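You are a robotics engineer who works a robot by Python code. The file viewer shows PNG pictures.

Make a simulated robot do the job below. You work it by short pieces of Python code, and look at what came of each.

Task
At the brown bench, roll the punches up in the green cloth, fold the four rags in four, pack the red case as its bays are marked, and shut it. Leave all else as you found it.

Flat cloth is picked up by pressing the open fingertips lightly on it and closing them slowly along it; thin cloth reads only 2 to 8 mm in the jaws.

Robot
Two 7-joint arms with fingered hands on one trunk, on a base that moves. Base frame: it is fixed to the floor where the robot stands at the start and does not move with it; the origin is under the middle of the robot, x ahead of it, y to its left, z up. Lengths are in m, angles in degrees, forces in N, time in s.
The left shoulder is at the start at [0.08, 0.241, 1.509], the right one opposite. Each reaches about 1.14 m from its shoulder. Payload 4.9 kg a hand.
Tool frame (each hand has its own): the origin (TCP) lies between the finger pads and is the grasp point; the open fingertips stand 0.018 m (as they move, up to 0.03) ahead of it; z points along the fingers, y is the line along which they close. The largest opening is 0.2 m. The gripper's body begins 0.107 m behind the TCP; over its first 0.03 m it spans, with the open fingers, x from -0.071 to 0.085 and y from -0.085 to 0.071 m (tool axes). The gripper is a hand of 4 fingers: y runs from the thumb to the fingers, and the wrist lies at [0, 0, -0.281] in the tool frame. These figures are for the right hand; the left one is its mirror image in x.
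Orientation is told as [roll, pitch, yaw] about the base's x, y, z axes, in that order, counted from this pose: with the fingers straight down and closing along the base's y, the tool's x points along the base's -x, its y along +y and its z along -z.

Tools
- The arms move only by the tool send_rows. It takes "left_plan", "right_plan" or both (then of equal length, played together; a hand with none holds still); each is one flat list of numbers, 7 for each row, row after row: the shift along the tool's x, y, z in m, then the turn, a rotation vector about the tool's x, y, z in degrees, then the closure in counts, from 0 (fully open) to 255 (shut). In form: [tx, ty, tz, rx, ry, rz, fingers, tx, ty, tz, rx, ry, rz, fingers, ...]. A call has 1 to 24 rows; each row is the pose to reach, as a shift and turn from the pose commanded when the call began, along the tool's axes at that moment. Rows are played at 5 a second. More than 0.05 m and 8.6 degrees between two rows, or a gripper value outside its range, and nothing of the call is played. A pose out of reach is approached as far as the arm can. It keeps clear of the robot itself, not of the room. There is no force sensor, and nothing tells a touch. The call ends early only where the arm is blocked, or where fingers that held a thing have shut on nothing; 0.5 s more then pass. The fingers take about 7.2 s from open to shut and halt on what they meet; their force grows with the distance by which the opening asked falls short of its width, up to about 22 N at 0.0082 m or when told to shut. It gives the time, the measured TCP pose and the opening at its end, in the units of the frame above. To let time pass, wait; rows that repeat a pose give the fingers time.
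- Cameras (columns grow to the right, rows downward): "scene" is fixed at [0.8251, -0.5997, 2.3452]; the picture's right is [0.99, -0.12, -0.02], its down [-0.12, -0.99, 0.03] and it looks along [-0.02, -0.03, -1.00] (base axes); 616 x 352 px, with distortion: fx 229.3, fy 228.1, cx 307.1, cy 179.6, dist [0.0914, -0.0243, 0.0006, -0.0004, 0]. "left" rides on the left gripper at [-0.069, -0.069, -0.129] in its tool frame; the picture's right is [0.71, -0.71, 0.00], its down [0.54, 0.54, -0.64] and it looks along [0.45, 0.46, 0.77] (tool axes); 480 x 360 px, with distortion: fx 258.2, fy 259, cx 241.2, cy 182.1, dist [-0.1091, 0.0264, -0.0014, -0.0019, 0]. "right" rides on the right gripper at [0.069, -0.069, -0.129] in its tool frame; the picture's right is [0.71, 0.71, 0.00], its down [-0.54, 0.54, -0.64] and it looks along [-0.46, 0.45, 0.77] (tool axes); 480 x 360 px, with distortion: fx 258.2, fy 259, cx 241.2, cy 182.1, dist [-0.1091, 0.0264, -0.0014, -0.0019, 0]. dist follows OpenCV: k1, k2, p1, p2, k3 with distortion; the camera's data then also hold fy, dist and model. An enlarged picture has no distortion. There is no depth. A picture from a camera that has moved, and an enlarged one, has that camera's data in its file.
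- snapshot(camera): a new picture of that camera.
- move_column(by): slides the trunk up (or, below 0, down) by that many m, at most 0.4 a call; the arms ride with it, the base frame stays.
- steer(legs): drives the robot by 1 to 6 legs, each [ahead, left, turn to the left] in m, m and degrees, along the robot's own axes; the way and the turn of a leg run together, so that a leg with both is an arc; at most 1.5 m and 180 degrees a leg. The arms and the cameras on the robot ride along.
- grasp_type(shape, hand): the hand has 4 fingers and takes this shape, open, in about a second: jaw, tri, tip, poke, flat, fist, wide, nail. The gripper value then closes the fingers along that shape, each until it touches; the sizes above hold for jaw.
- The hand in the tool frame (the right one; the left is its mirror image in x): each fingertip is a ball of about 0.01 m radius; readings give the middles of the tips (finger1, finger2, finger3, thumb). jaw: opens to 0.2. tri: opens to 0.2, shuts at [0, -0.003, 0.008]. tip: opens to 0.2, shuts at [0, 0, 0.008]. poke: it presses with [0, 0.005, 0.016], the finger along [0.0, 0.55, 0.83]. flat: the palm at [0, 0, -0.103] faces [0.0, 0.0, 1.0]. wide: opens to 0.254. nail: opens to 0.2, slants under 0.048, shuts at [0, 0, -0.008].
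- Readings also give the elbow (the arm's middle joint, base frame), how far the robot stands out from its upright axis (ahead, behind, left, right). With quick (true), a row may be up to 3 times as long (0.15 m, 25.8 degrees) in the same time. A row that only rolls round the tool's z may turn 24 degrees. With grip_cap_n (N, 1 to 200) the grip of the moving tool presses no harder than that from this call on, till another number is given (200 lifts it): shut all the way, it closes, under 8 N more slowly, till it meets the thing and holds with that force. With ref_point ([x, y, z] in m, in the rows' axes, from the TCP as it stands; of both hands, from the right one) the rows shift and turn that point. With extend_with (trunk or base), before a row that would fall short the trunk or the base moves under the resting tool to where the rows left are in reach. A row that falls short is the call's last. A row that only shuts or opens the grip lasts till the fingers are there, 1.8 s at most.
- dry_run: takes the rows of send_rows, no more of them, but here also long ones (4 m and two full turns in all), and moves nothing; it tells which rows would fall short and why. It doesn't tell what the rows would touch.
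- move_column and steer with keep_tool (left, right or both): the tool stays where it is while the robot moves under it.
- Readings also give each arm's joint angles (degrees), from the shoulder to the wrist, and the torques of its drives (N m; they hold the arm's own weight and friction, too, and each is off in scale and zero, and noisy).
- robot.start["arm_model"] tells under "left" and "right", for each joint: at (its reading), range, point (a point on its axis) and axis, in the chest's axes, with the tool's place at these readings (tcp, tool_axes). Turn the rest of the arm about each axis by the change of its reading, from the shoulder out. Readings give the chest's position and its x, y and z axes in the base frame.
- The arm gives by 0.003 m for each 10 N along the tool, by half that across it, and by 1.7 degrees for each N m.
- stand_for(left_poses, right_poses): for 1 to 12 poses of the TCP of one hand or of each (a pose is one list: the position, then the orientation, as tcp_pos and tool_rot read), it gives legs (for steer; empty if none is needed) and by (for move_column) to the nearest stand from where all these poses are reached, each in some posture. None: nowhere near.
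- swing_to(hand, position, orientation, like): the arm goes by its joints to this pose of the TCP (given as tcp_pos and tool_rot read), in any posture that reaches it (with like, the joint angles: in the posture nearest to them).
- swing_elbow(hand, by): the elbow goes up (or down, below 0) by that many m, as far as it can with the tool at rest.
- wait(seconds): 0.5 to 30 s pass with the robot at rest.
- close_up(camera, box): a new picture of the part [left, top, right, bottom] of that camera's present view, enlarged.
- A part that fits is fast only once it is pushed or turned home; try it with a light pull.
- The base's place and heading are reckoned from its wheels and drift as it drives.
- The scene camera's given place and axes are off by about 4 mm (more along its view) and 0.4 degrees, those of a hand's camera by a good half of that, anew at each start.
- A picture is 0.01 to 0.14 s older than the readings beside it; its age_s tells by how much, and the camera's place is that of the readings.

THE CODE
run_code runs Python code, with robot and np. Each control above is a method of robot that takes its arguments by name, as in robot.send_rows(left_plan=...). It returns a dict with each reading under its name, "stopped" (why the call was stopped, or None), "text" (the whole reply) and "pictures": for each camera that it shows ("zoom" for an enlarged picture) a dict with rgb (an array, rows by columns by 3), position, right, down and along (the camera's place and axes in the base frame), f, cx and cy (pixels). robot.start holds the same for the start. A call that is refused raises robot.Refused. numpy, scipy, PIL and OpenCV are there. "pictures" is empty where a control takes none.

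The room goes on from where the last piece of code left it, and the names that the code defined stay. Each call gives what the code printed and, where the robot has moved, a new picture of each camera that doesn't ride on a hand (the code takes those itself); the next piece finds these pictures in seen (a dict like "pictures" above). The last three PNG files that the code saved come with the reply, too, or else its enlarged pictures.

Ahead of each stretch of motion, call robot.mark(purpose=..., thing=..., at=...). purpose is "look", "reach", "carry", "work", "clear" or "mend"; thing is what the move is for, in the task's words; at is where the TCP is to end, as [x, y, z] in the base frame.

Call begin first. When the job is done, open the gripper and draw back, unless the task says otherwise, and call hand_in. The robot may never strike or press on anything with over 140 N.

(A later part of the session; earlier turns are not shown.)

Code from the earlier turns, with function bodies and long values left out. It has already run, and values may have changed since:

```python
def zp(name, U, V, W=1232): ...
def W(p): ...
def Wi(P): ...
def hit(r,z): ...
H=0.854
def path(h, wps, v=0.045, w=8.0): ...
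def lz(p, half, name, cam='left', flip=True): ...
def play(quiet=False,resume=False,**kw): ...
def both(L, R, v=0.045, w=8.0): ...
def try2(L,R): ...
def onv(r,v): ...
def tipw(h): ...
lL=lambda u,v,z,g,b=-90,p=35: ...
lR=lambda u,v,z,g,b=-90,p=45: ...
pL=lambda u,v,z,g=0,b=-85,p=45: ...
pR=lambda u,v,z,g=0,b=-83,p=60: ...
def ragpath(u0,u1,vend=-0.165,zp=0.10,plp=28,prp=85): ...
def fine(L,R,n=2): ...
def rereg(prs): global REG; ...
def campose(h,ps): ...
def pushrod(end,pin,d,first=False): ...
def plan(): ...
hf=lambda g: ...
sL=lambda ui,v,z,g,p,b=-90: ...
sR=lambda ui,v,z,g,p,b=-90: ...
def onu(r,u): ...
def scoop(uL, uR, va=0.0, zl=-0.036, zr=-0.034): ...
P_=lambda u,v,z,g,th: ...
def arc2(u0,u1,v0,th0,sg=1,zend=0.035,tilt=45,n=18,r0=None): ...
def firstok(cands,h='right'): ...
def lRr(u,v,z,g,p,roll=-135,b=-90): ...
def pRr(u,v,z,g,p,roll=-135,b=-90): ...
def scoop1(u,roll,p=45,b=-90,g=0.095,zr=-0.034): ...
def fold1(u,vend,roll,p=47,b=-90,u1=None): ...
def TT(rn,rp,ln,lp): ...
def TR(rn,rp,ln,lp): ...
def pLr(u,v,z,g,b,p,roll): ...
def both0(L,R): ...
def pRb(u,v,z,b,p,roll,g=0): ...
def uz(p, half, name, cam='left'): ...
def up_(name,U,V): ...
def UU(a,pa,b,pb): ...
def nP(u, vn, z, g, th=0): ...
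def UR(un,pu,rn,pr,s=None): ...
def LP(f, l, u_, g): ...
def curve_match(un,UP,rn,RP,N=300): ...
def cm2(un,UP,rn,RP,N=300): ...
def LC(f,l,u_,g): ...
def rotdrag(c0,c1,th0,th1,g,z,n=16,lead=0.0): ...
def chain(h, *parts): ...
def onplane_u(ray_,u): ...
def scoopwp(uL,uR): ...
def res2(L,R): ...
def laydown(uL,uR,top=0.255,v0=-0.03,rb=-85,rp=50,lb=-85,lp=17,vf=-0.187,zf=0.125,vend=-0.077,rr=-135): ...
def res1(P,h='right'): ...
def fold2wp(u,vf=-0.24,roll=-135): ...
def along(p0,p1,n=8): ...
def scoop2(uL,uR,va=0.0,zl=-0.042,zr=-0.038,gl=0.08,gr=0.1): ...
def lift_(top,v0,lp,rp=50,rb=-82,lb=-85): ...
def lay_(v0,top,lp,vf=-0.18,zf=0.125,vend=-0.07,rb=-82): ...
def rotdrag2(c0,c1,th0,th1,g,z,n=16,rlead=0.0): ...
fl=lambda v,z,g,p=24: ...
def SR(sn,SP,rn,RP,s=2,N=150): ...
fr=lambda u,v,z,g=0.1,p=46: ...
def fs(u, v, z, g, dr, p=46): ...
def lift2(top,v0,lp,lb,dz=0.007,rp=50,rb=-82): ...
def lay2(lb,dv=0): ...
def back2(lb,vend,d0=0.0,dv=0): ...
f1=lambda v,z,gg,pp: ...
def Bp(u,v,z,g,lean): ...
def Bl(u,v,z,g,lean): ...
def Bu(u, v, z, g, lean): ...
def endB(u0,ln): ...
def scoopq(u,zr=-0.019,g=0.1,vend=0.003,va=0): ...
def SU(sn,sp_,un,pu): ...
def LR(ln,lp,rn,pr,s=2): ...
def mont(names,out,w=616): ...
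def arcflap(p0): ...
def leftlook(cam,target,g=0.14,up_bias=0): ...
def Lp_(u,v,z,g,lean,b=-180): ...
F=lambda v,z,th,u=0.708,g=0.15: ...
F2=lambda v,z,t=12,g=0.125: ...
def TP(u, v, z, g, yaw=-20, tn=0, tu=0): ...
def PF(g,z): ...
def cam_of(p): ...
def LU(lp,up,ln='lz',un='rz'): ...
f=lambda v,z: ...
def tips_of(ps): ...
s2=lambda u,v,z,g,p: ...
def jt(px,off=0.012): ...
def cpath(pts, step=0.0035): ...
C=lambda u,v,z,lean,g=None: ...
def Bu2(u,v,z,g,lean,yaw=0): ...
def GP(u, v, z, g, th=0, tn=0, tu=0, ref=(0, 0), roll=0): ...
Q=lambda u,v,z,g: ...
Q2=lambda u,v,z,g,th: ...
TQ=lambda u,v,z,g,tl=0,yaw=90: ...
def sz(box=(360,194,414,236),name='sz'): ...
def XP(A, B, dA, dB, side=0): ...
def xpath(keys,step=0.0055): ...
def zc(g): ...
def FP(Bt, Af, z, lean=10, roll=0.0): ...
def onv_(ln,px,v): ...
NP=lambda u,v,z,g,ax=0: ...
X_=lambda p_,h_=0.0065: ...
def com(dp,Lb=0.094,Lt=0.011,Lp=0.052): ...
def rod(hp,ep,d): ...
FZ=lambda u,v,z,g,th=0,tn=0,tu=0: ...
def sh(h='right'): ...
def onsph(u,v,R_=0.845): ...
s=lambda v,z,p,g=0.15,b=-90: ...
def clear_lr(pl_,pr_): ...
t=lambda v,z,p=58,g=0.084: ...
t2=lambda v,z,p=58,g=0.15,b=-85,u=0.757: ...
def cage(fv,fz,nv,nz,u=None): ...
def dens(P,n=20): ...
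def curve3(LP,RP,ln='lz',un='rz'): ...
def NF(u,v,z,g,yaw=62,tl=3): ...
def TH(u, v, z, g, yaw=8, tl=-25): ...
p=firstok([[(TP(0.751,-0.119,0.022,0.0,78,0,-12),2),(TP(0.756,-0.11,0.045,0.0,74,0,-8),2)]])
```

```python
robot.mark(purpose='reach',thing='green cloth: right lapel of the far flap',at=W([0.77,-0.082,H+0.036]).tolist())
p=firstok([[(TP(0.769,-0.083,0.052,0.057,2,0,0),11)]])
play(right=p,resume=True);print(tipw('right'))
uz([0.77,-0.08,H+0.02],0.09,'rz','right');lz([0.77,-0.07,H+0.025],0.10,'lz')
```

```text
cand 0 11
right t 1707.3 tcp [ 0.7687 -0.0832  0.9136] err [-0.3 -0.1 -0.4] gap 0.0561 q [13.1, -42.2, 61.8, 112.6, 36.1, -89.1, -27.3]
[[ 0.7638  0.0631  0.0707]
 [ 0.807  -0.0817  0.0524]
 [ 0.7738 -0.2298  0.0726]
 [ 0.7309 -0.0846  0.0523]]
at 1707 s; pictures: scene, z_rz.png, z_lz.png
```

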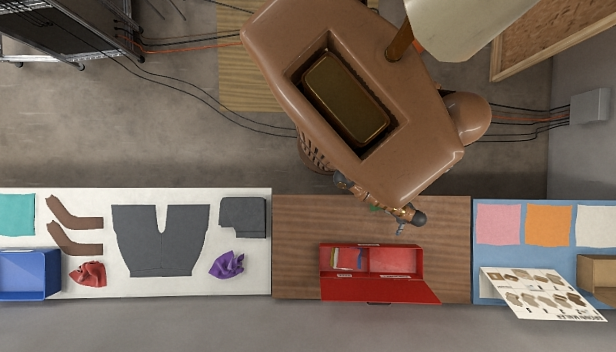

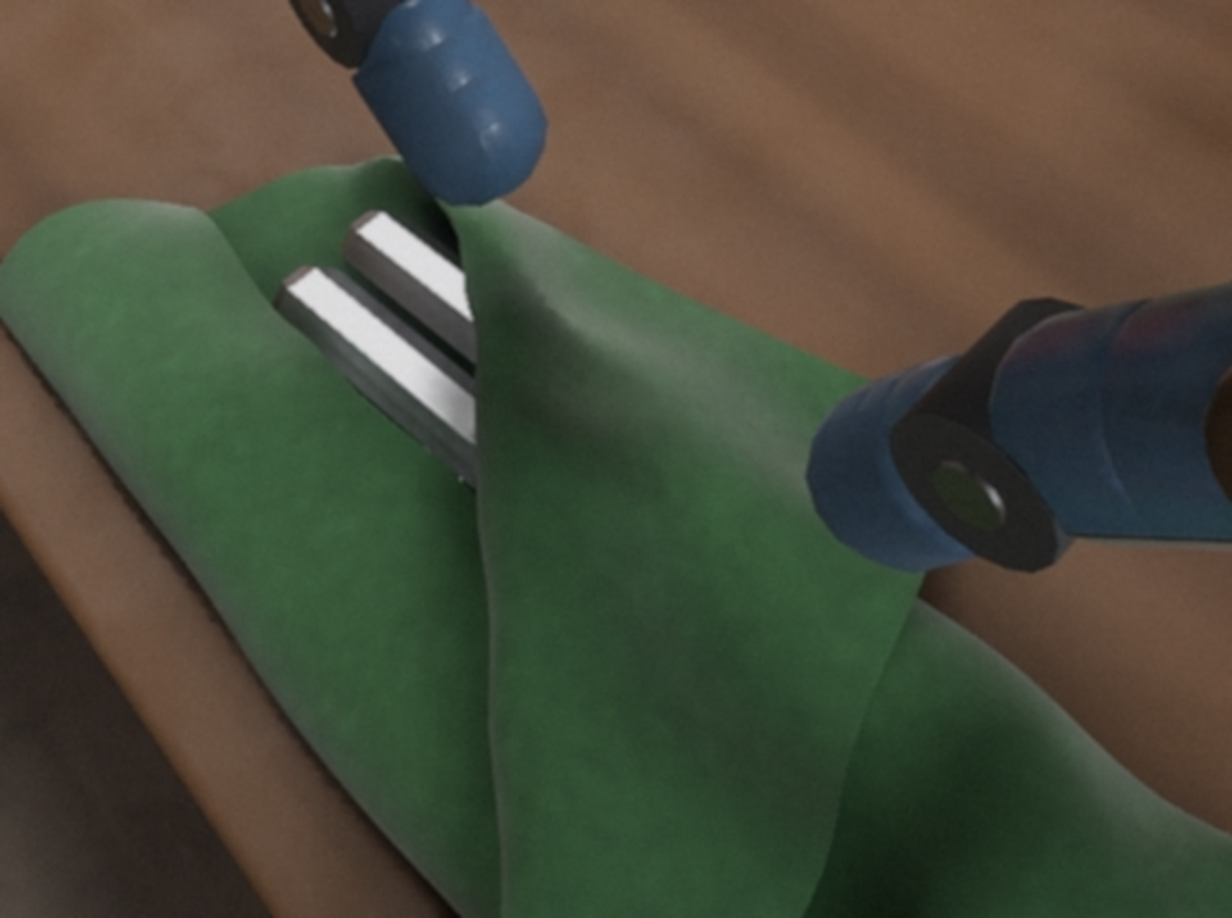

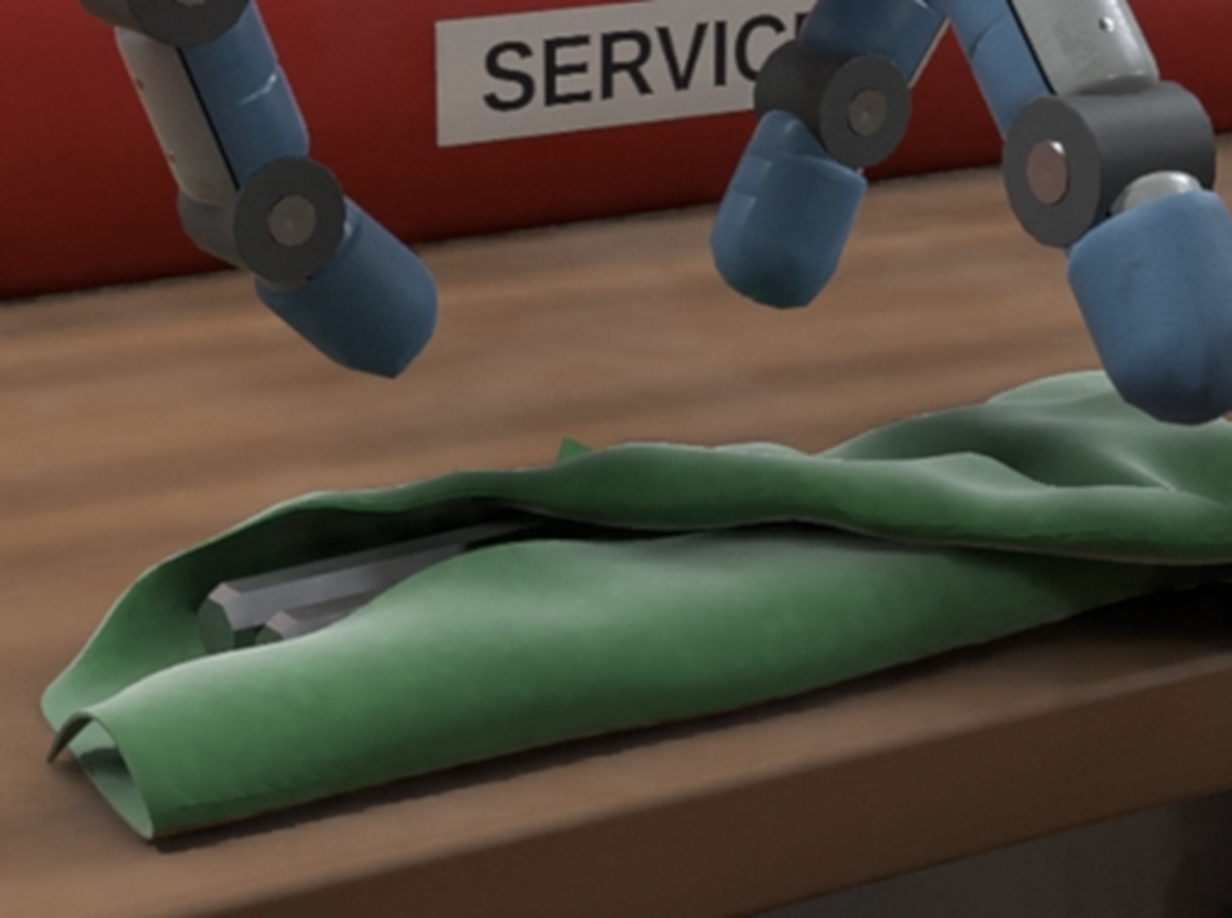

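```python
LU((220,612),(366,232));LU((278,632),(300,290))
LPs=[(305,497),(400,497),(480,487),(560,492),(640,487),(720,490),(800,490),(900,505),(1000,515),(1100,520),(1220,525)]
cr=curve3(LPs,[(458,235),(470,310),(476,400),(480,500),(490,600),(492,720),(500,900)])
for p_ in [(925,575),(870,700),(840,800),(805,915)]:print(p_,X_(p_,0.014).round(4),X_(p_,0.022).round(4))
print(X_((470,425),0.014),X_((468,300),0.014),X_((305,278),0.016),X_((372,220),0.015))
```

```text
(220, 612) (366, 232) [ 0.8376 -0.0789  0.0082] 0.0011
(278, 632) (300, 290) [ 0.8346 -0.0629  0.009 ] 0.0005
(458, 235) [310. 497.] [ 0.8172 -0.0862  0.0212] 0.0001
(470, 310) [408. 496.] [ 0.8035 -0.0781  0.0213] 0.0
(476, 400) [520. 490.] [ 0.7885 -0.0678  0.0228] 0.0
(480, 500) [628. 488.] [ 0.7744 -0.0576  0.0236] 0.0001
(490, 600) [720. 490.] [ 0.762  -0.0495  0.0234] 0.0
(492, 720) [820. 493.] [ 0.7492 -0.0397  0.0235] 0.0
(500, 900) [945. 510.] [ 0.7331 -0.0278  0.0213] 0.0002
(925, 575) [ 0.7255 -0.1   ] [ 0.7241 -0.0962]
(870, 700) [ 0.7192 -0.0804] [ 0.7182 -0.0775]
(840, 800) [ 0.7135 -0.0677] [ 0.7127 -0.0654]
(805, 915) [ 0.7076 -0.0545] [ 0.7071 -0.0528]
[ 0.7904 -0.067 ] [ 0.81   -0.0818] [ 0.8314 -0.0635] [ 0.835  -0.0797]
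at 1707 s; pictures: none, as the robot has not moved
```

```python
ve=lambda u:np.interp(u,[0.745,0.772,0.818,0.854],[-0.132,-0.115,-0.1028,-0.0874])
for p_ in [(500,203),(550,228),(600,255),(650,280),(700,305),(750,330),(800,355),(868,380)]:
    zs=np.arange(-0.004,0.035,0.0005);P=np.array([X_(p_,z_) for z_ in zs]);i=np.abs(P[:,1]-ve(P[:,0])).argmin();print(p_,P[i].round(4),zs[i].round(4))
sz((345,192,425,238))
```

```text
(500, 203) [ 0.8244 -0.1002] 0.0125
(550, 228) [ 0.8146 -0.1038] 0.011
(600, 255) [ 0.804  -0.1065] 0.0105
(650, 280) [ 0.7938 -0.1093] 0.0105
(700, 305) [ 0.784  -0.1119] 0.0105
(750, 330) [ 0.7744 -0.1145] 0.0105
(800, 355) [ 0.7663 -0.1186] 0.0075
(868, 380) [ 0.756  -0.1251] 0.0045
at 1707 s; pictures: z_sz.png
```

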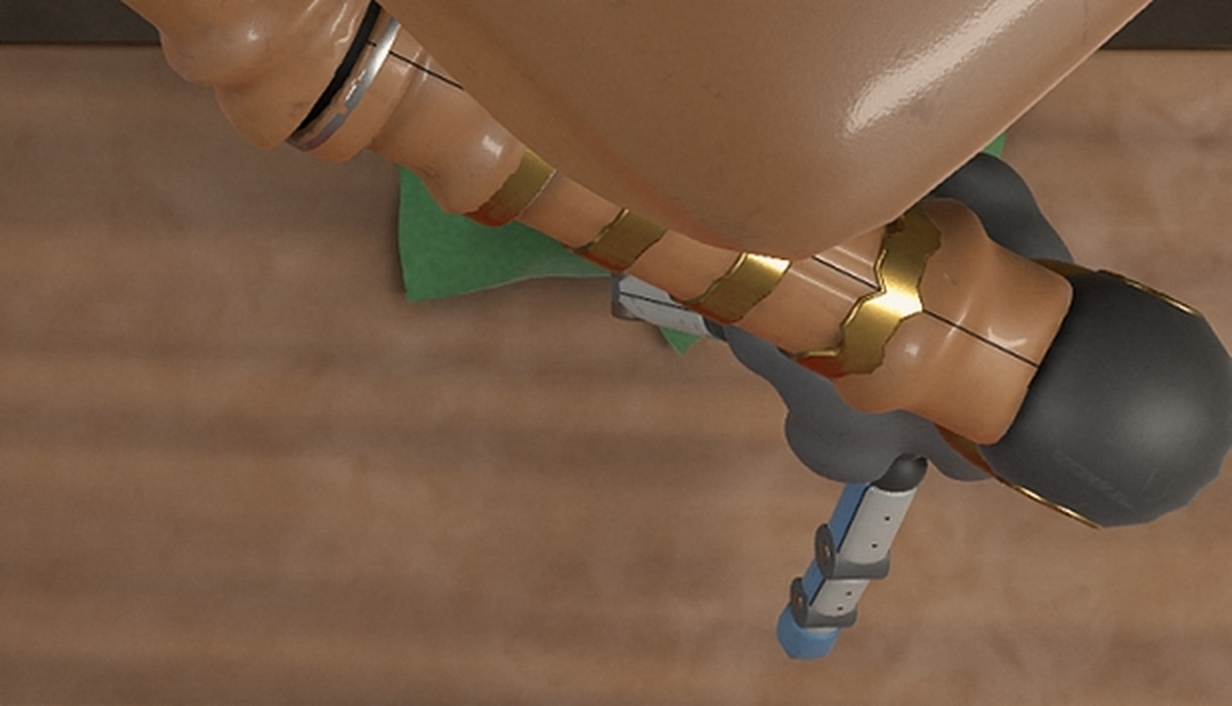

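```python
T2_=lambda u,v,z,g=0.06,tl=-28:TH(u,v,z,g,108,tl)
p=firstok([[(T2_(0.781,-0.137,0.03),12),(T2_(0.780,-0.133,0.0068),3),(T2_(0.775,-0.1195,0.0068),3)]])
p2=path('right',[]) 
play(right=p,resume=True);print(tipw('right'))
uz([0.765,-0.115,H+0.012],0.06,'rz0','right')
p=firstok([[(T2_(0.774,-0.1195,0.013),1),(T2_(0.773,-0.1185,0.021,0.056,-24),1),(T2_(0.771,-0.115,0.028,0.05,-19),1),(T2_(0.768,-0.110,0.033,0.045,-14),1)]])
play(right=p,resume=True);print(tipw('right'))
uz([0.76,-0.105,H+0.025],0.07,'rz','right');lz([0.77,-0.08,H+0.03],0.10,'lz')
```

```text
cand 0 20
right t 1711.8 tcp [ 0.7657 -0.0915  0.886 ] err [-0.1 -0.8  0.1] gap 0.0612 q [-14.4, -54.2, 68.2, 85.0, 73.7, -88.9, -136.3]
[[ 0.6281 -0.1415  0.0421]
 [ 0.754  -0.0544  0.0439]
 [ 0.9071 -0.052   0.0433]
 [ 0.7755 -0.1218  0.0067]]
cand 0 4
right t 1713.1 tcp [ 0.7595 -0.0833  0.9018] err [ 0.2 -0.1 -0.5] gap 0.0507 q [-2.8, -53.5, 63.9, 101.7, 58.5, -85.4, -129.2]
[[ 0.6249 -0.1287  0.0563]
 [ 0.7495 -0.0509  0.0493]
 [ 0.895  -0.0416  0.0575]
 [ 0.7688 -0.1117  0.0331]]
at 1713 s; pictures: scene, z_rz0.png, z_rz.png, z_lz.png
```

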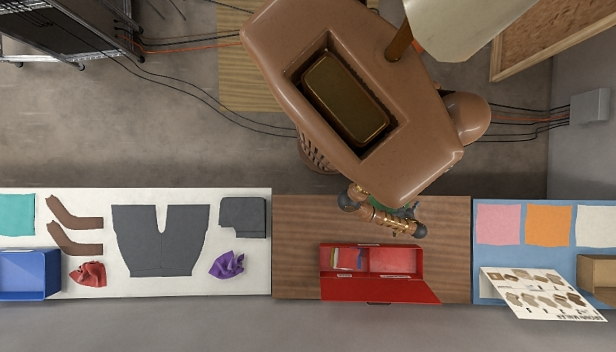

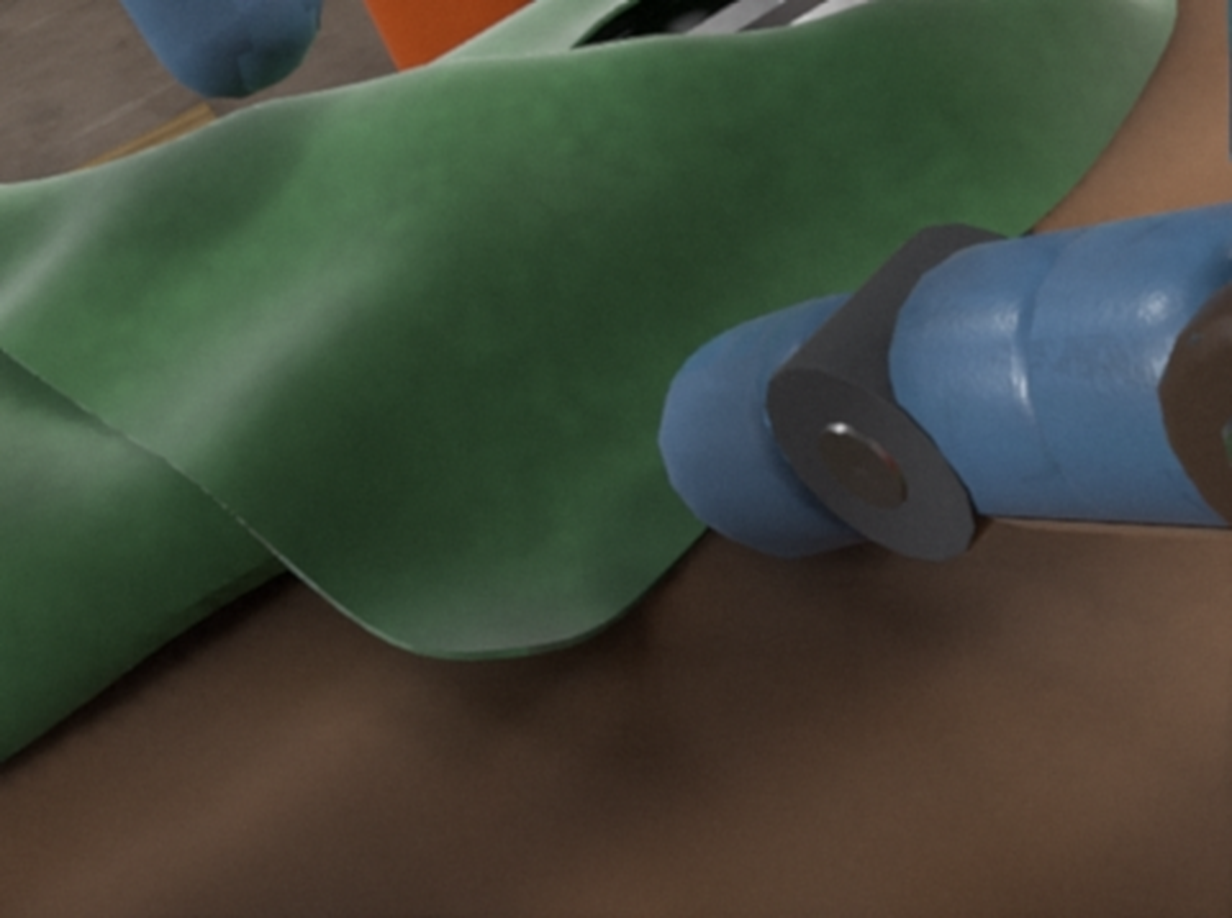

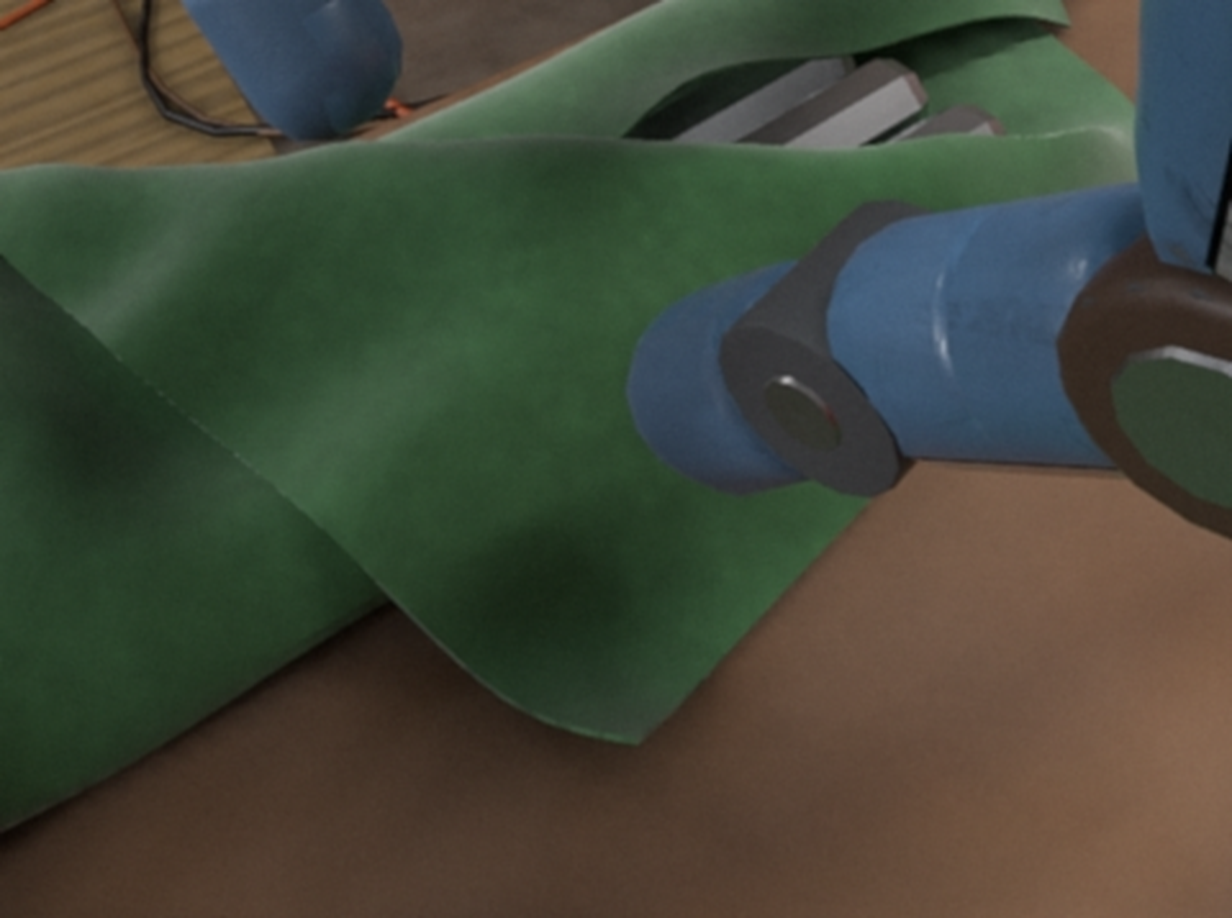

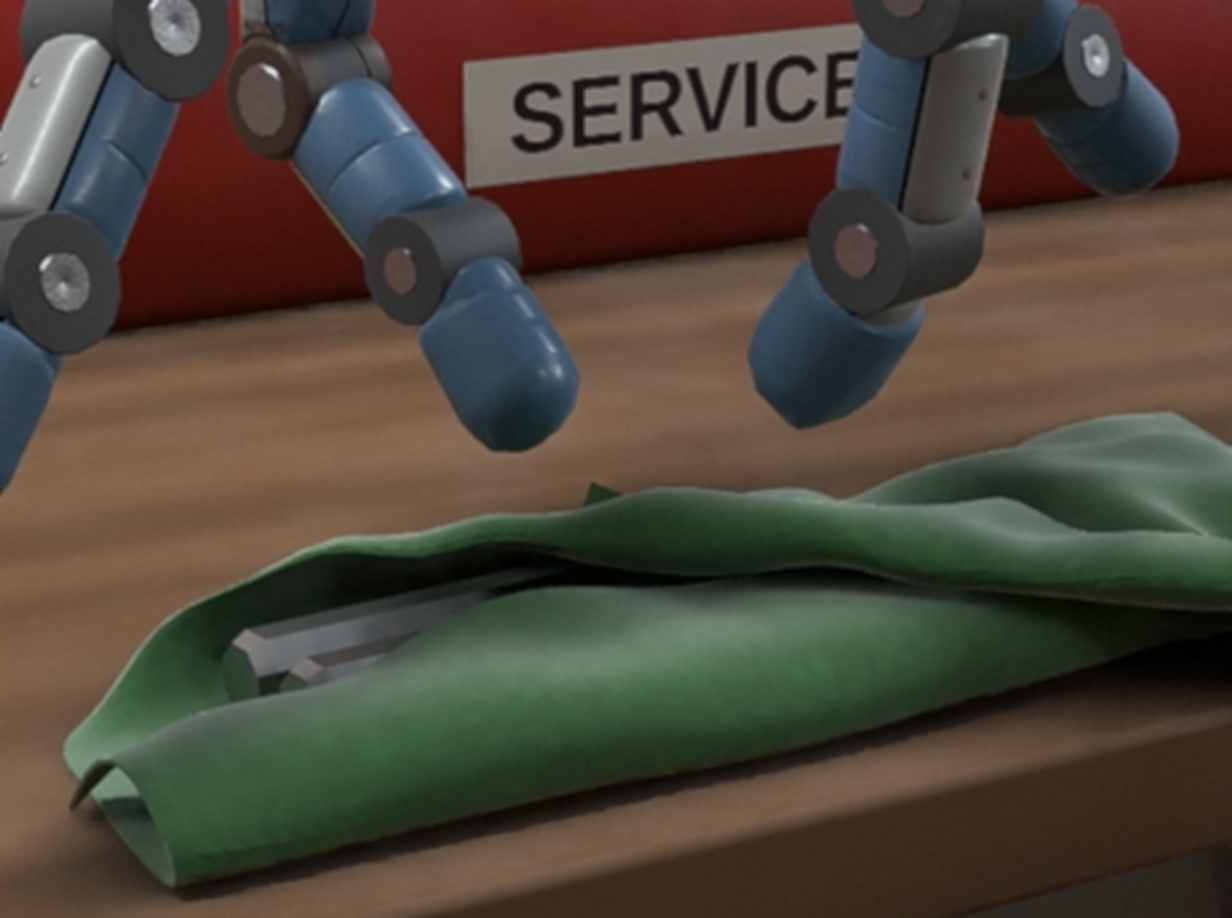

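```python
T_=LU((592,484),(640,742))
robot.mark(purpose='work',thing='green cloth: stroke the right lapel over the punches',at=W([0.80,0.0,H+0.05]).tolist())
p=firstok([[(T2_(0.751,-0.124,0.022),4),(T2_(0.751,-0.124,0.005),3),(T2_(0.760,-0.1055,0.005),4),(T2_(0.762,-0.1035,0.014),1),(T2_(0.765,-0.099,0.022),1),(T2_(0.769,-0.091,0.028),1),(T2_(0.774,-0.082,0.030),1)]])
play(right=p[:11],resume=True);print(tipw('right'))
uz([0.765,-0.10,H+0.015],0.07,'rz0','right')
play(right=p[11:],resume=True);print(tipw('right'))
uz([0.77,-0.08,H+0.025],0.09,'rz','right');lz([0.77,-0.06,H+0.03],0.11,'lz')
```

```text
(592, 484) (640, 742) [ 0.7467 -0.1293  0.0083] 0.0013
cand 0 15
right t 1715.8 tcp [ 0.7507 -0.0783  0.8854] err [-0.1 -1.5  1.3] gap 0.06 q [-10.1, -52.2, 68.1, 88.3, 69.8, -91.2, -136.1]
[[ 0.6156 -0.1283  0.0429]
 [ 0.7384 -0.0419  0.0425]
 [ 0.8913 -0.0382  0.0422]
 [ 0.7601 -0.1072  0.0078]]
right t 1717.0 tcp [ 0.7643 -0.0528  0.9093] err [-0.3  0.5  0.2] gap 0.0594 q [-9.0, -52.5, 67.4, 94.4, 70.2, -93.2, -131.3]
[[ 0.6294 -0.1032  0.0667]
 [ 0.752  -0.0165  0.0666]
 [ 0.9048 -0.0125  0.066 ]
 [ 0.7738 -0.0828  0.0295]]
at 1717 s; pictures: scene, z_rz0.png, z_rz.png, z_lz.png
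```

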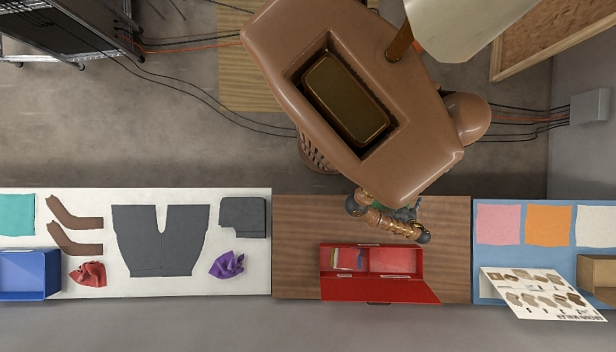

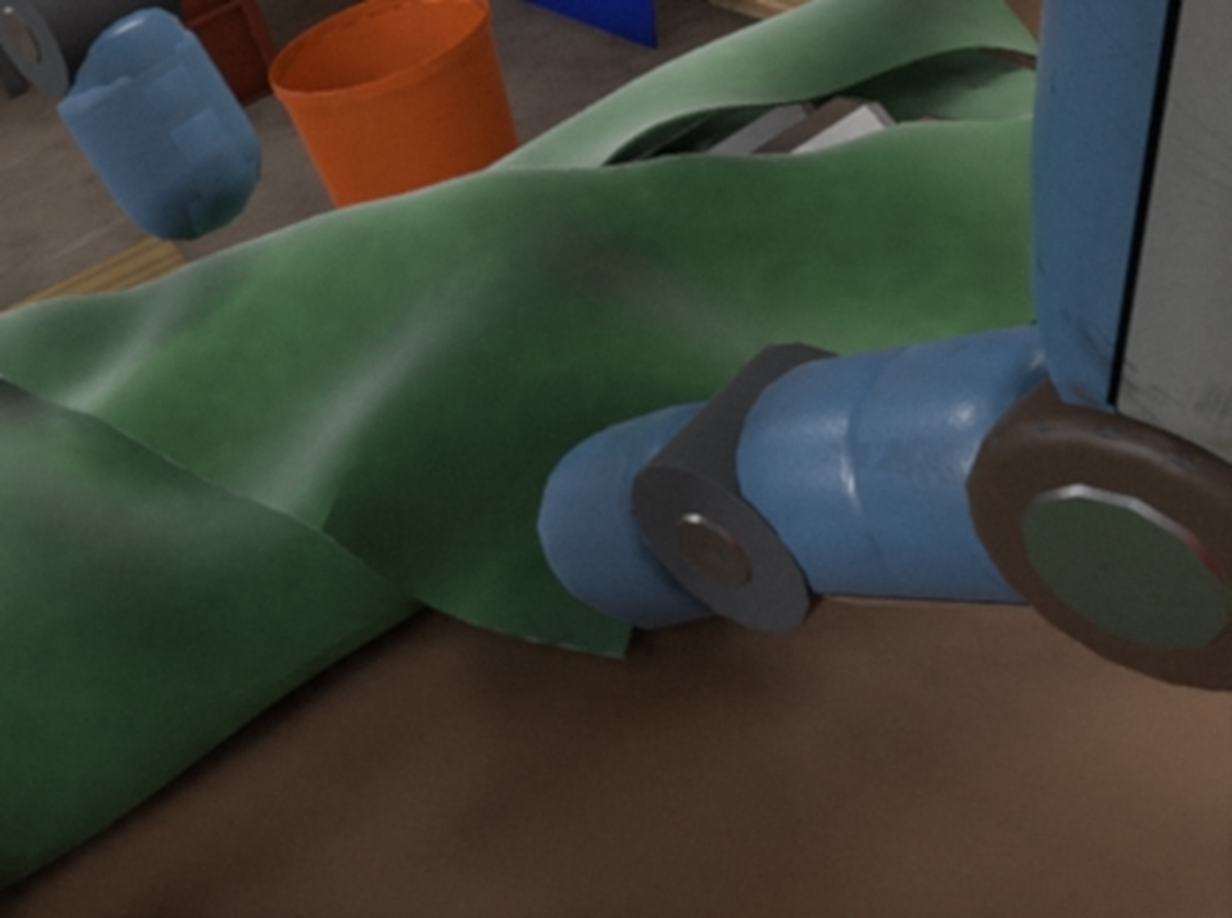

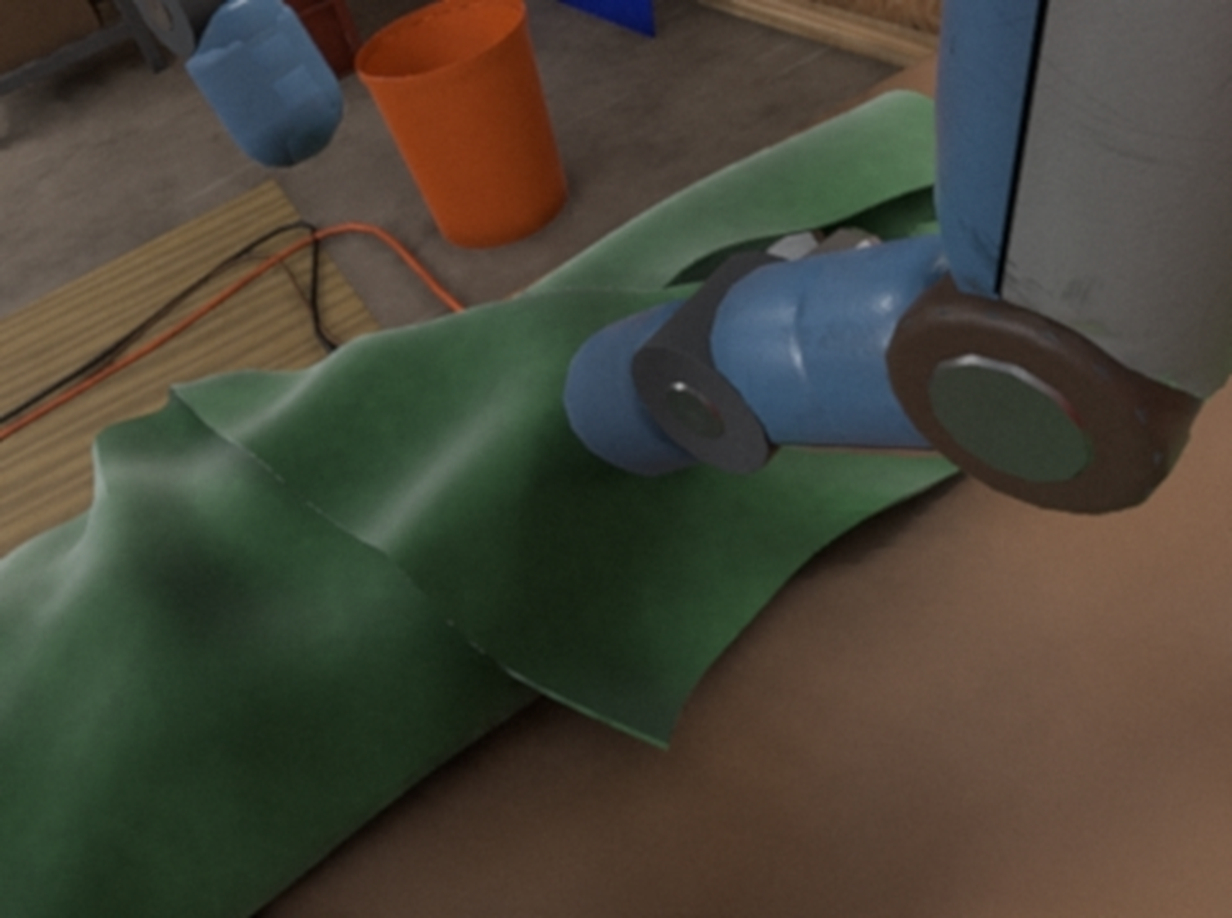

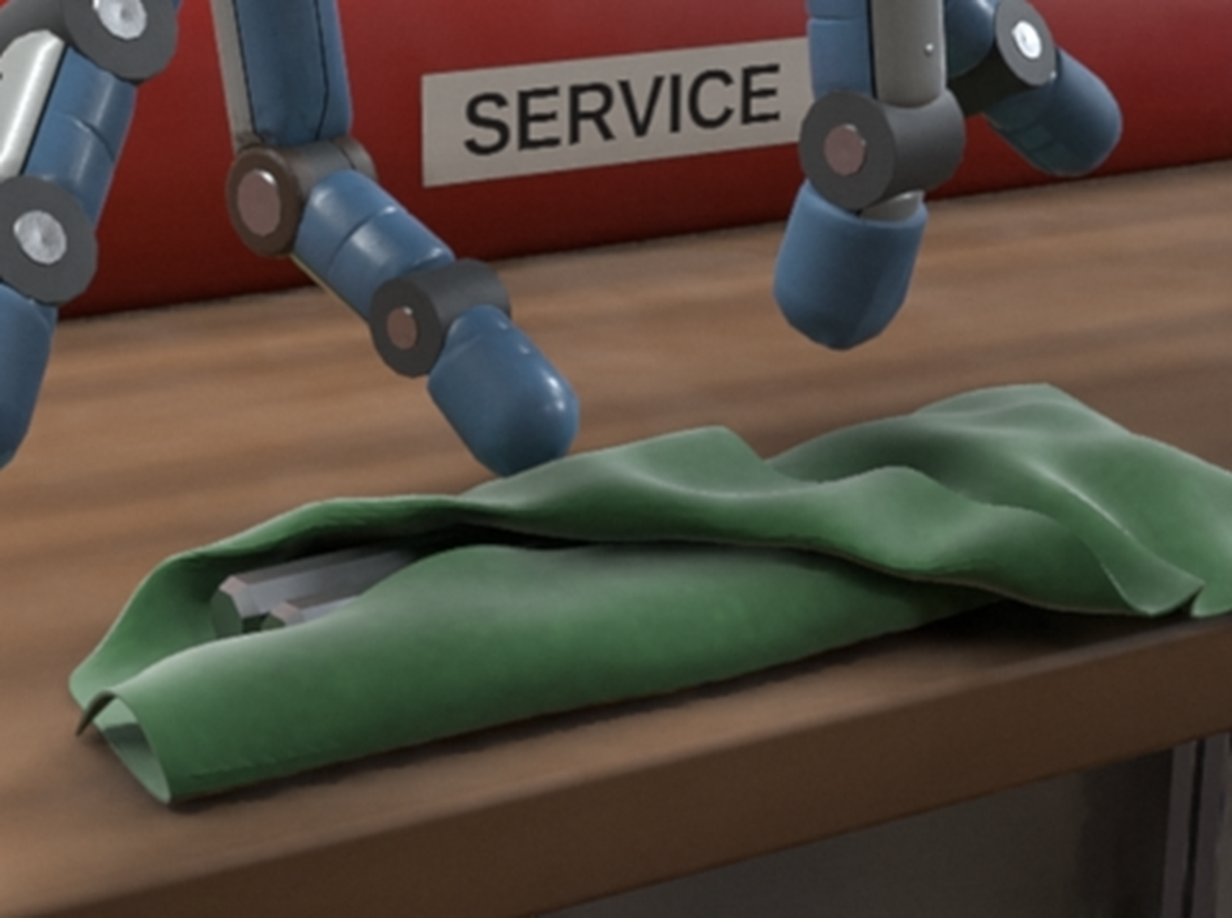

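```python
LU((722,428),(385,550));LU((1200,580),(170,388))
for p_ in [(230,603),(283,620)]:
    o,d=zp('lz',*p_);o2=Wi(o+d);o=Wi(o);d=o2-o
    print(p_,[(o+d*(uu-o[0])/d[0]-[0,0,H]).round(4).tolist() for uu in (0.8346,0.8376)])
print(X_((668,745),0.003),X_((668,745),0.008))
```

```text
(722, 428) (385, 550) [ 0.7339 -0.0772  0.024 ] 0.0003
(1200, 580) (170, 388) [0.7036 0.018  0.0125] 0.0062
(230, 603) [[0.8346, -0.0839, 0.005], [0.8376, -0.077, 0.0078]]
(283, 620) [[0.8346, -0.0613, 0.0091], [0.8376, -0.0546, 0.0118]]
[ 0.7547 -0.1128] [ 0.754  -0.1157]
at 1717 s; pictures: none, as the robot has not moved
```

```python
p=firstok([[(T2_(0.773,-0.083,0.0255),2),(T2_(0.779,-0.073,0.026),2),(T2_(0.784,-0.064,0.0262),2),(T2_(0.791,-0.052,0.0245),2)]])
play(right=p,resume=True);print(tipw('right'))
uz([0.78,-0.06,H+0.025],0.10,'rz','right');lz([0.77,-0.05,H+0.03],0.12,'lz')
```

```text
cand 0 8
right t 1719.5 tcp [ 0.7813 -0.0231  0.9034] err [-0.4  0.2 -0.2] gap 0.0594 q [-9.1, -51.0, 65.7, 96.8, 68.8, -92.7, -127.9]
[[ 0.6463 -0.0735  0.0608]
 [ 0.769   0.0131  0.0608]
 [ 0.9218  0.0171  0.0601]
 [ 0.7907 -0.053   0.0236]]
at 1720 s; pictures: scene, z_rz.png, z_lz.png
```

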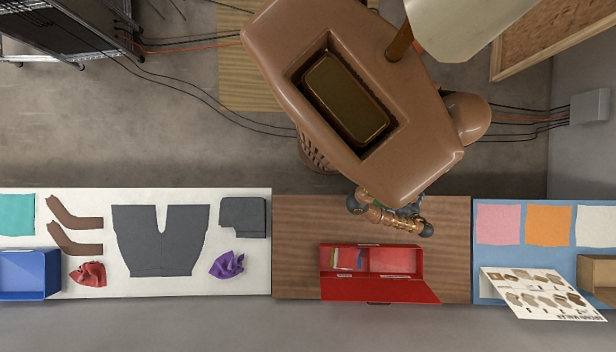

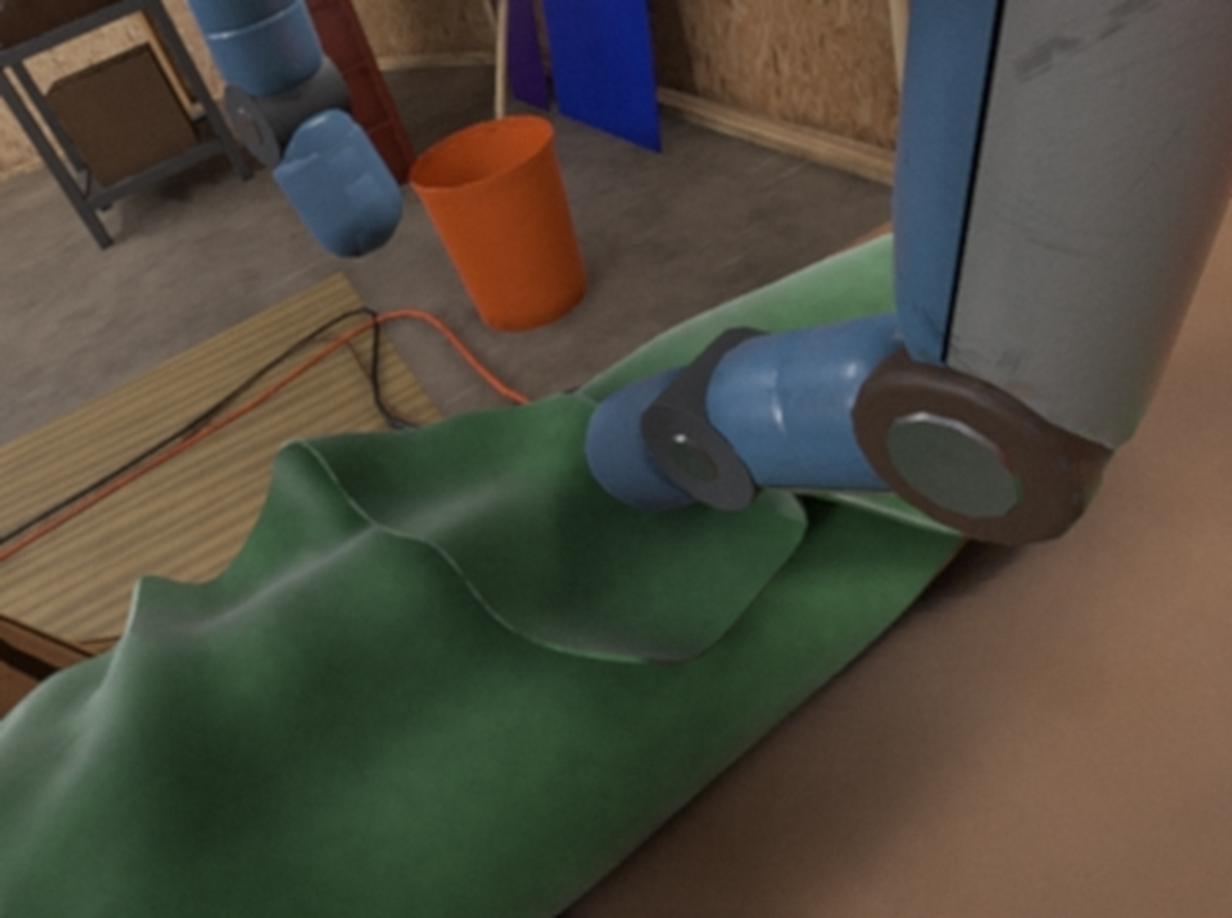

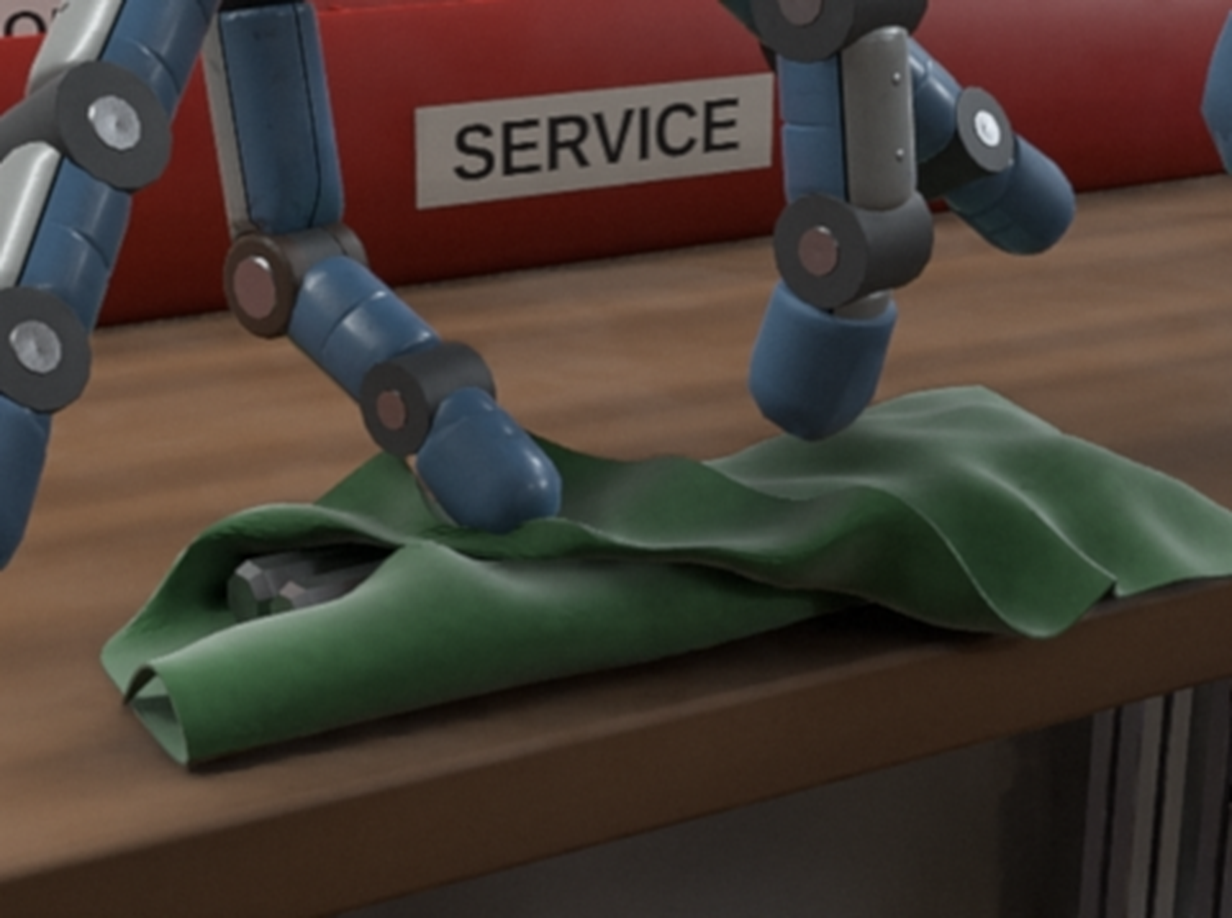

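```python
p=firstok([[(T2_(0.792,-0.052,0.052),2),(TH(0.768,-0.108,0.05,0.055,80,-22),4)]])
play(right=p,resume=True);print(tipw('right'))
uz([0.78,-0.07,H+0.025],0.09,'rz','right');lz([0.775,-0.06,H+0.03],0.10,'lz')
```

```text
cand 0 6
right t 1721.2 tcp [ 0.7731 -0.0781  0.9252] err [-0.2 -0.   0.3] gap 0.0537 q [1.0, -49.1, 70.8, 99.1, 66.9, -89.3, -110.8]
[[ 0.6351 -0.057   0.0785]
 [ 0.7788 -0.0456  0.0766]
 [ 0.9139 -0.1079  0.0812]
 [ 0.7675 -0.1081  0.0515]]
at 1721 s; pictures: scene, z_rz.png, z_lz.png
```

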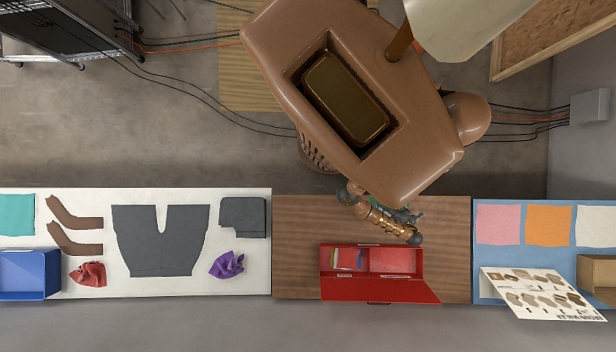

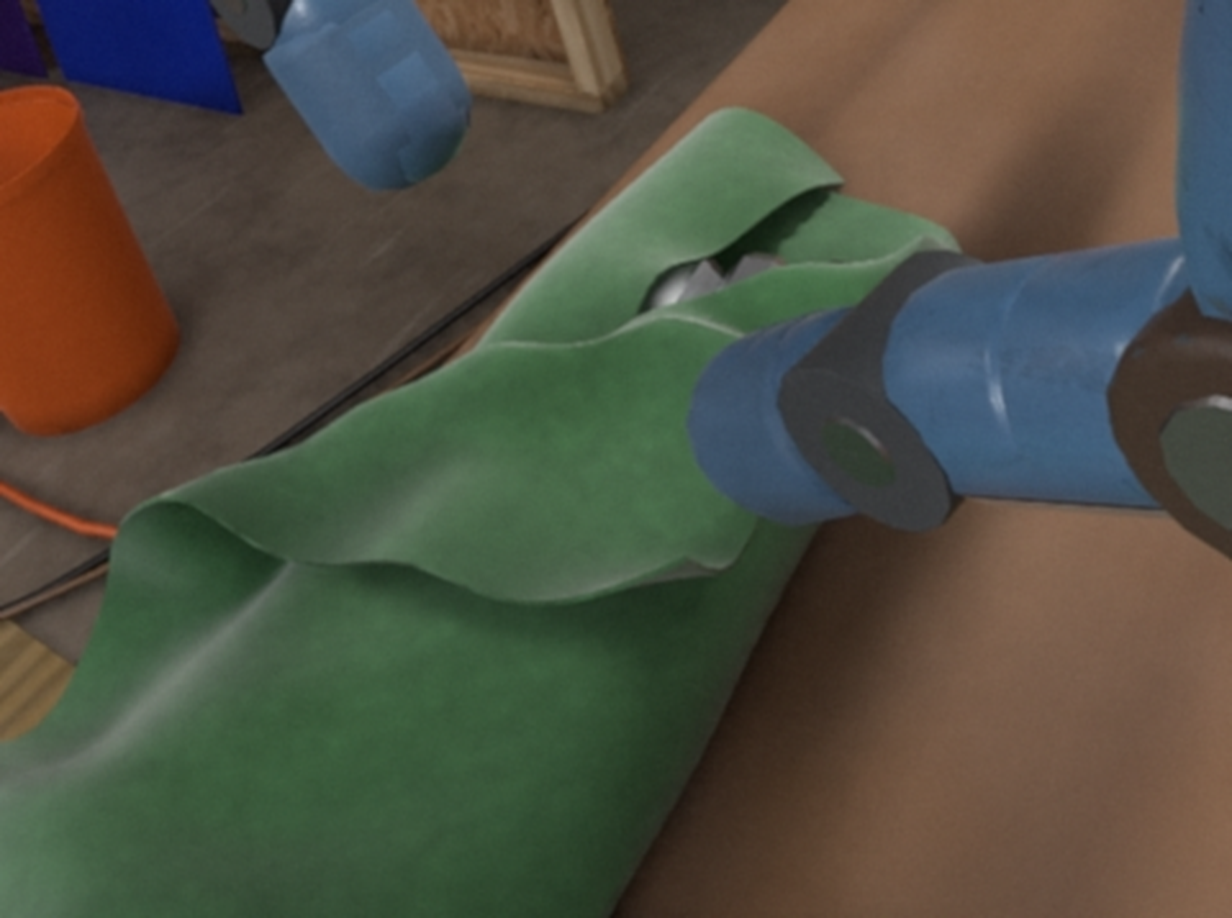

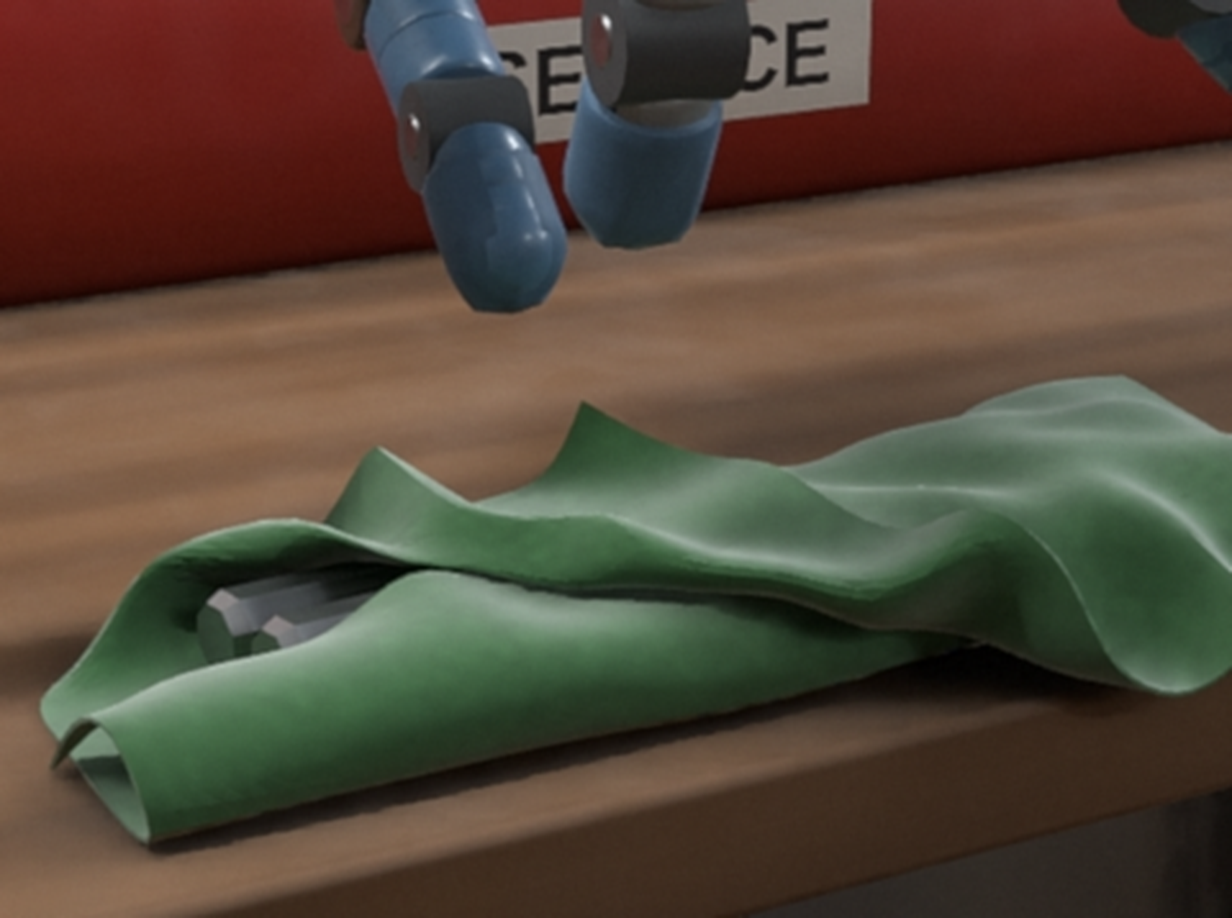

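```python
T_=LU((583,402),(690,558));LU((985,510),(170,500));LU((218,618),(765,275))
hem=curve3([(583,402),(630,428),(690,453),(770,465),(820,495),(880,530),(930,530),(985,510)],[(640,580),(570,600),(500,600),(410,563),(330,565),(270,553),(220,522)])
for p_ in [(725,570),(755,520)]:print(p_,X_(p_,0.02).round(4))
for p_ in [(810,540),(740,680),(680,800),(612,910)]:print(p_,X_(p_,0.003).round(4))
for p_,h_ in [((150,842),0),((400,785),0),((650,725),0),((900,665),0)]:print(p_,(Wi(hit(zp('lz',*p_),H+h_))-[0,0,H]).round(4))
```

```text
(583, 402) (690, 558) [ 0.7625 -0.0941  0.0284] 0.0022
(985, 510) (170, 500) [ 0.7384 -0.01    0.0277] 0.0013
(218, 618) (765, 275) [ 0.8395 -0.0642  0.0107] 0.0035
(640, 580) [597. 410.] [ 0.7595 -0.0901  0.0272] 0.0
(570, 600) [651. 437.] [ 0.7543 -0.0809  0.0239] 0.0001
(500, 600) [702. 455.] [ 0.7505 -0.0708  0.0228] 0.0002
(410, 563) [758. 463.] [ 0.7487 -0.0559  0.025 ] 0.0
(330, 565) [829. 500.] [ 0.7444 -0.0414  0.0219] 0.0
(270, 553) [885. 530.] [ 0.7424 -0.0285  0.0202] 0.0
(220, 522) [928. 530.] [ 0.7418 -0.0181  0.023 ] 0.0001
(725, 570) [ 0.7698 -0.0955]
(755, 520) [ 0.779 -0.095]
(810, 540) [ 0.7901 -0.0949]
(740, 680) [ 0.7645 -0.0972]
(680, 800) [ 0.7456 -0.0989]
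(612, 910) [ 0.7295 -0.0989]
(150, 842) [ 0.8744 -0.0181  0.    ]
(400, 785) [ 0.8353 -0.0182  0.    ]
(650, 725) [ 0.792  -0.0194  0.    ]
(900, 665) [ 0.7444 -0.0206  0.    ]
at 1721 s; pictures: none, as the robot has not moved
```

```python
T3_=lambda u,v,z,g=0.055,tl=-24:TH(u,v,z,g,72,tl)
p=firstok([[(T3_(0.757,-0.114,0.035),2),(T3_(0.757,-0.112,0.019),2),(T3_(0.762,-0.099,0.0195),2),(T3_(0.766,-0.091,0.0245),1),(T3_(0.772,-0.081,0.028),1),(T3_(0.781,-0.066,0.028),2)]])
play(right=p,resume=True);print(tipw('right'))
uz([0.785,-0.055,H+0.025],0.09,'rz','right');lz([0.78,-0.05,H+0.03],0.10,'lz')
```

```text
cand 0 10
right t 1723.5 tcp [ 0.7899 -0.0382  0.9038] err [-0.3 -0.3 -0.2] gap 0.0543 q [5.5, -45.5, 66.7, 101.1, 64.6, -86.7, -103.4]
[[ 0.6513  0.0025  0.0599]
 [ 0.8013 -0.003   0.0572]
 [ 0.9254 -0.0868  0.0599]
 [ 0.7806 -0.0674  0.0281]]
at 1724 s; pictures: scene, z_rz.png, z_lz.png
```

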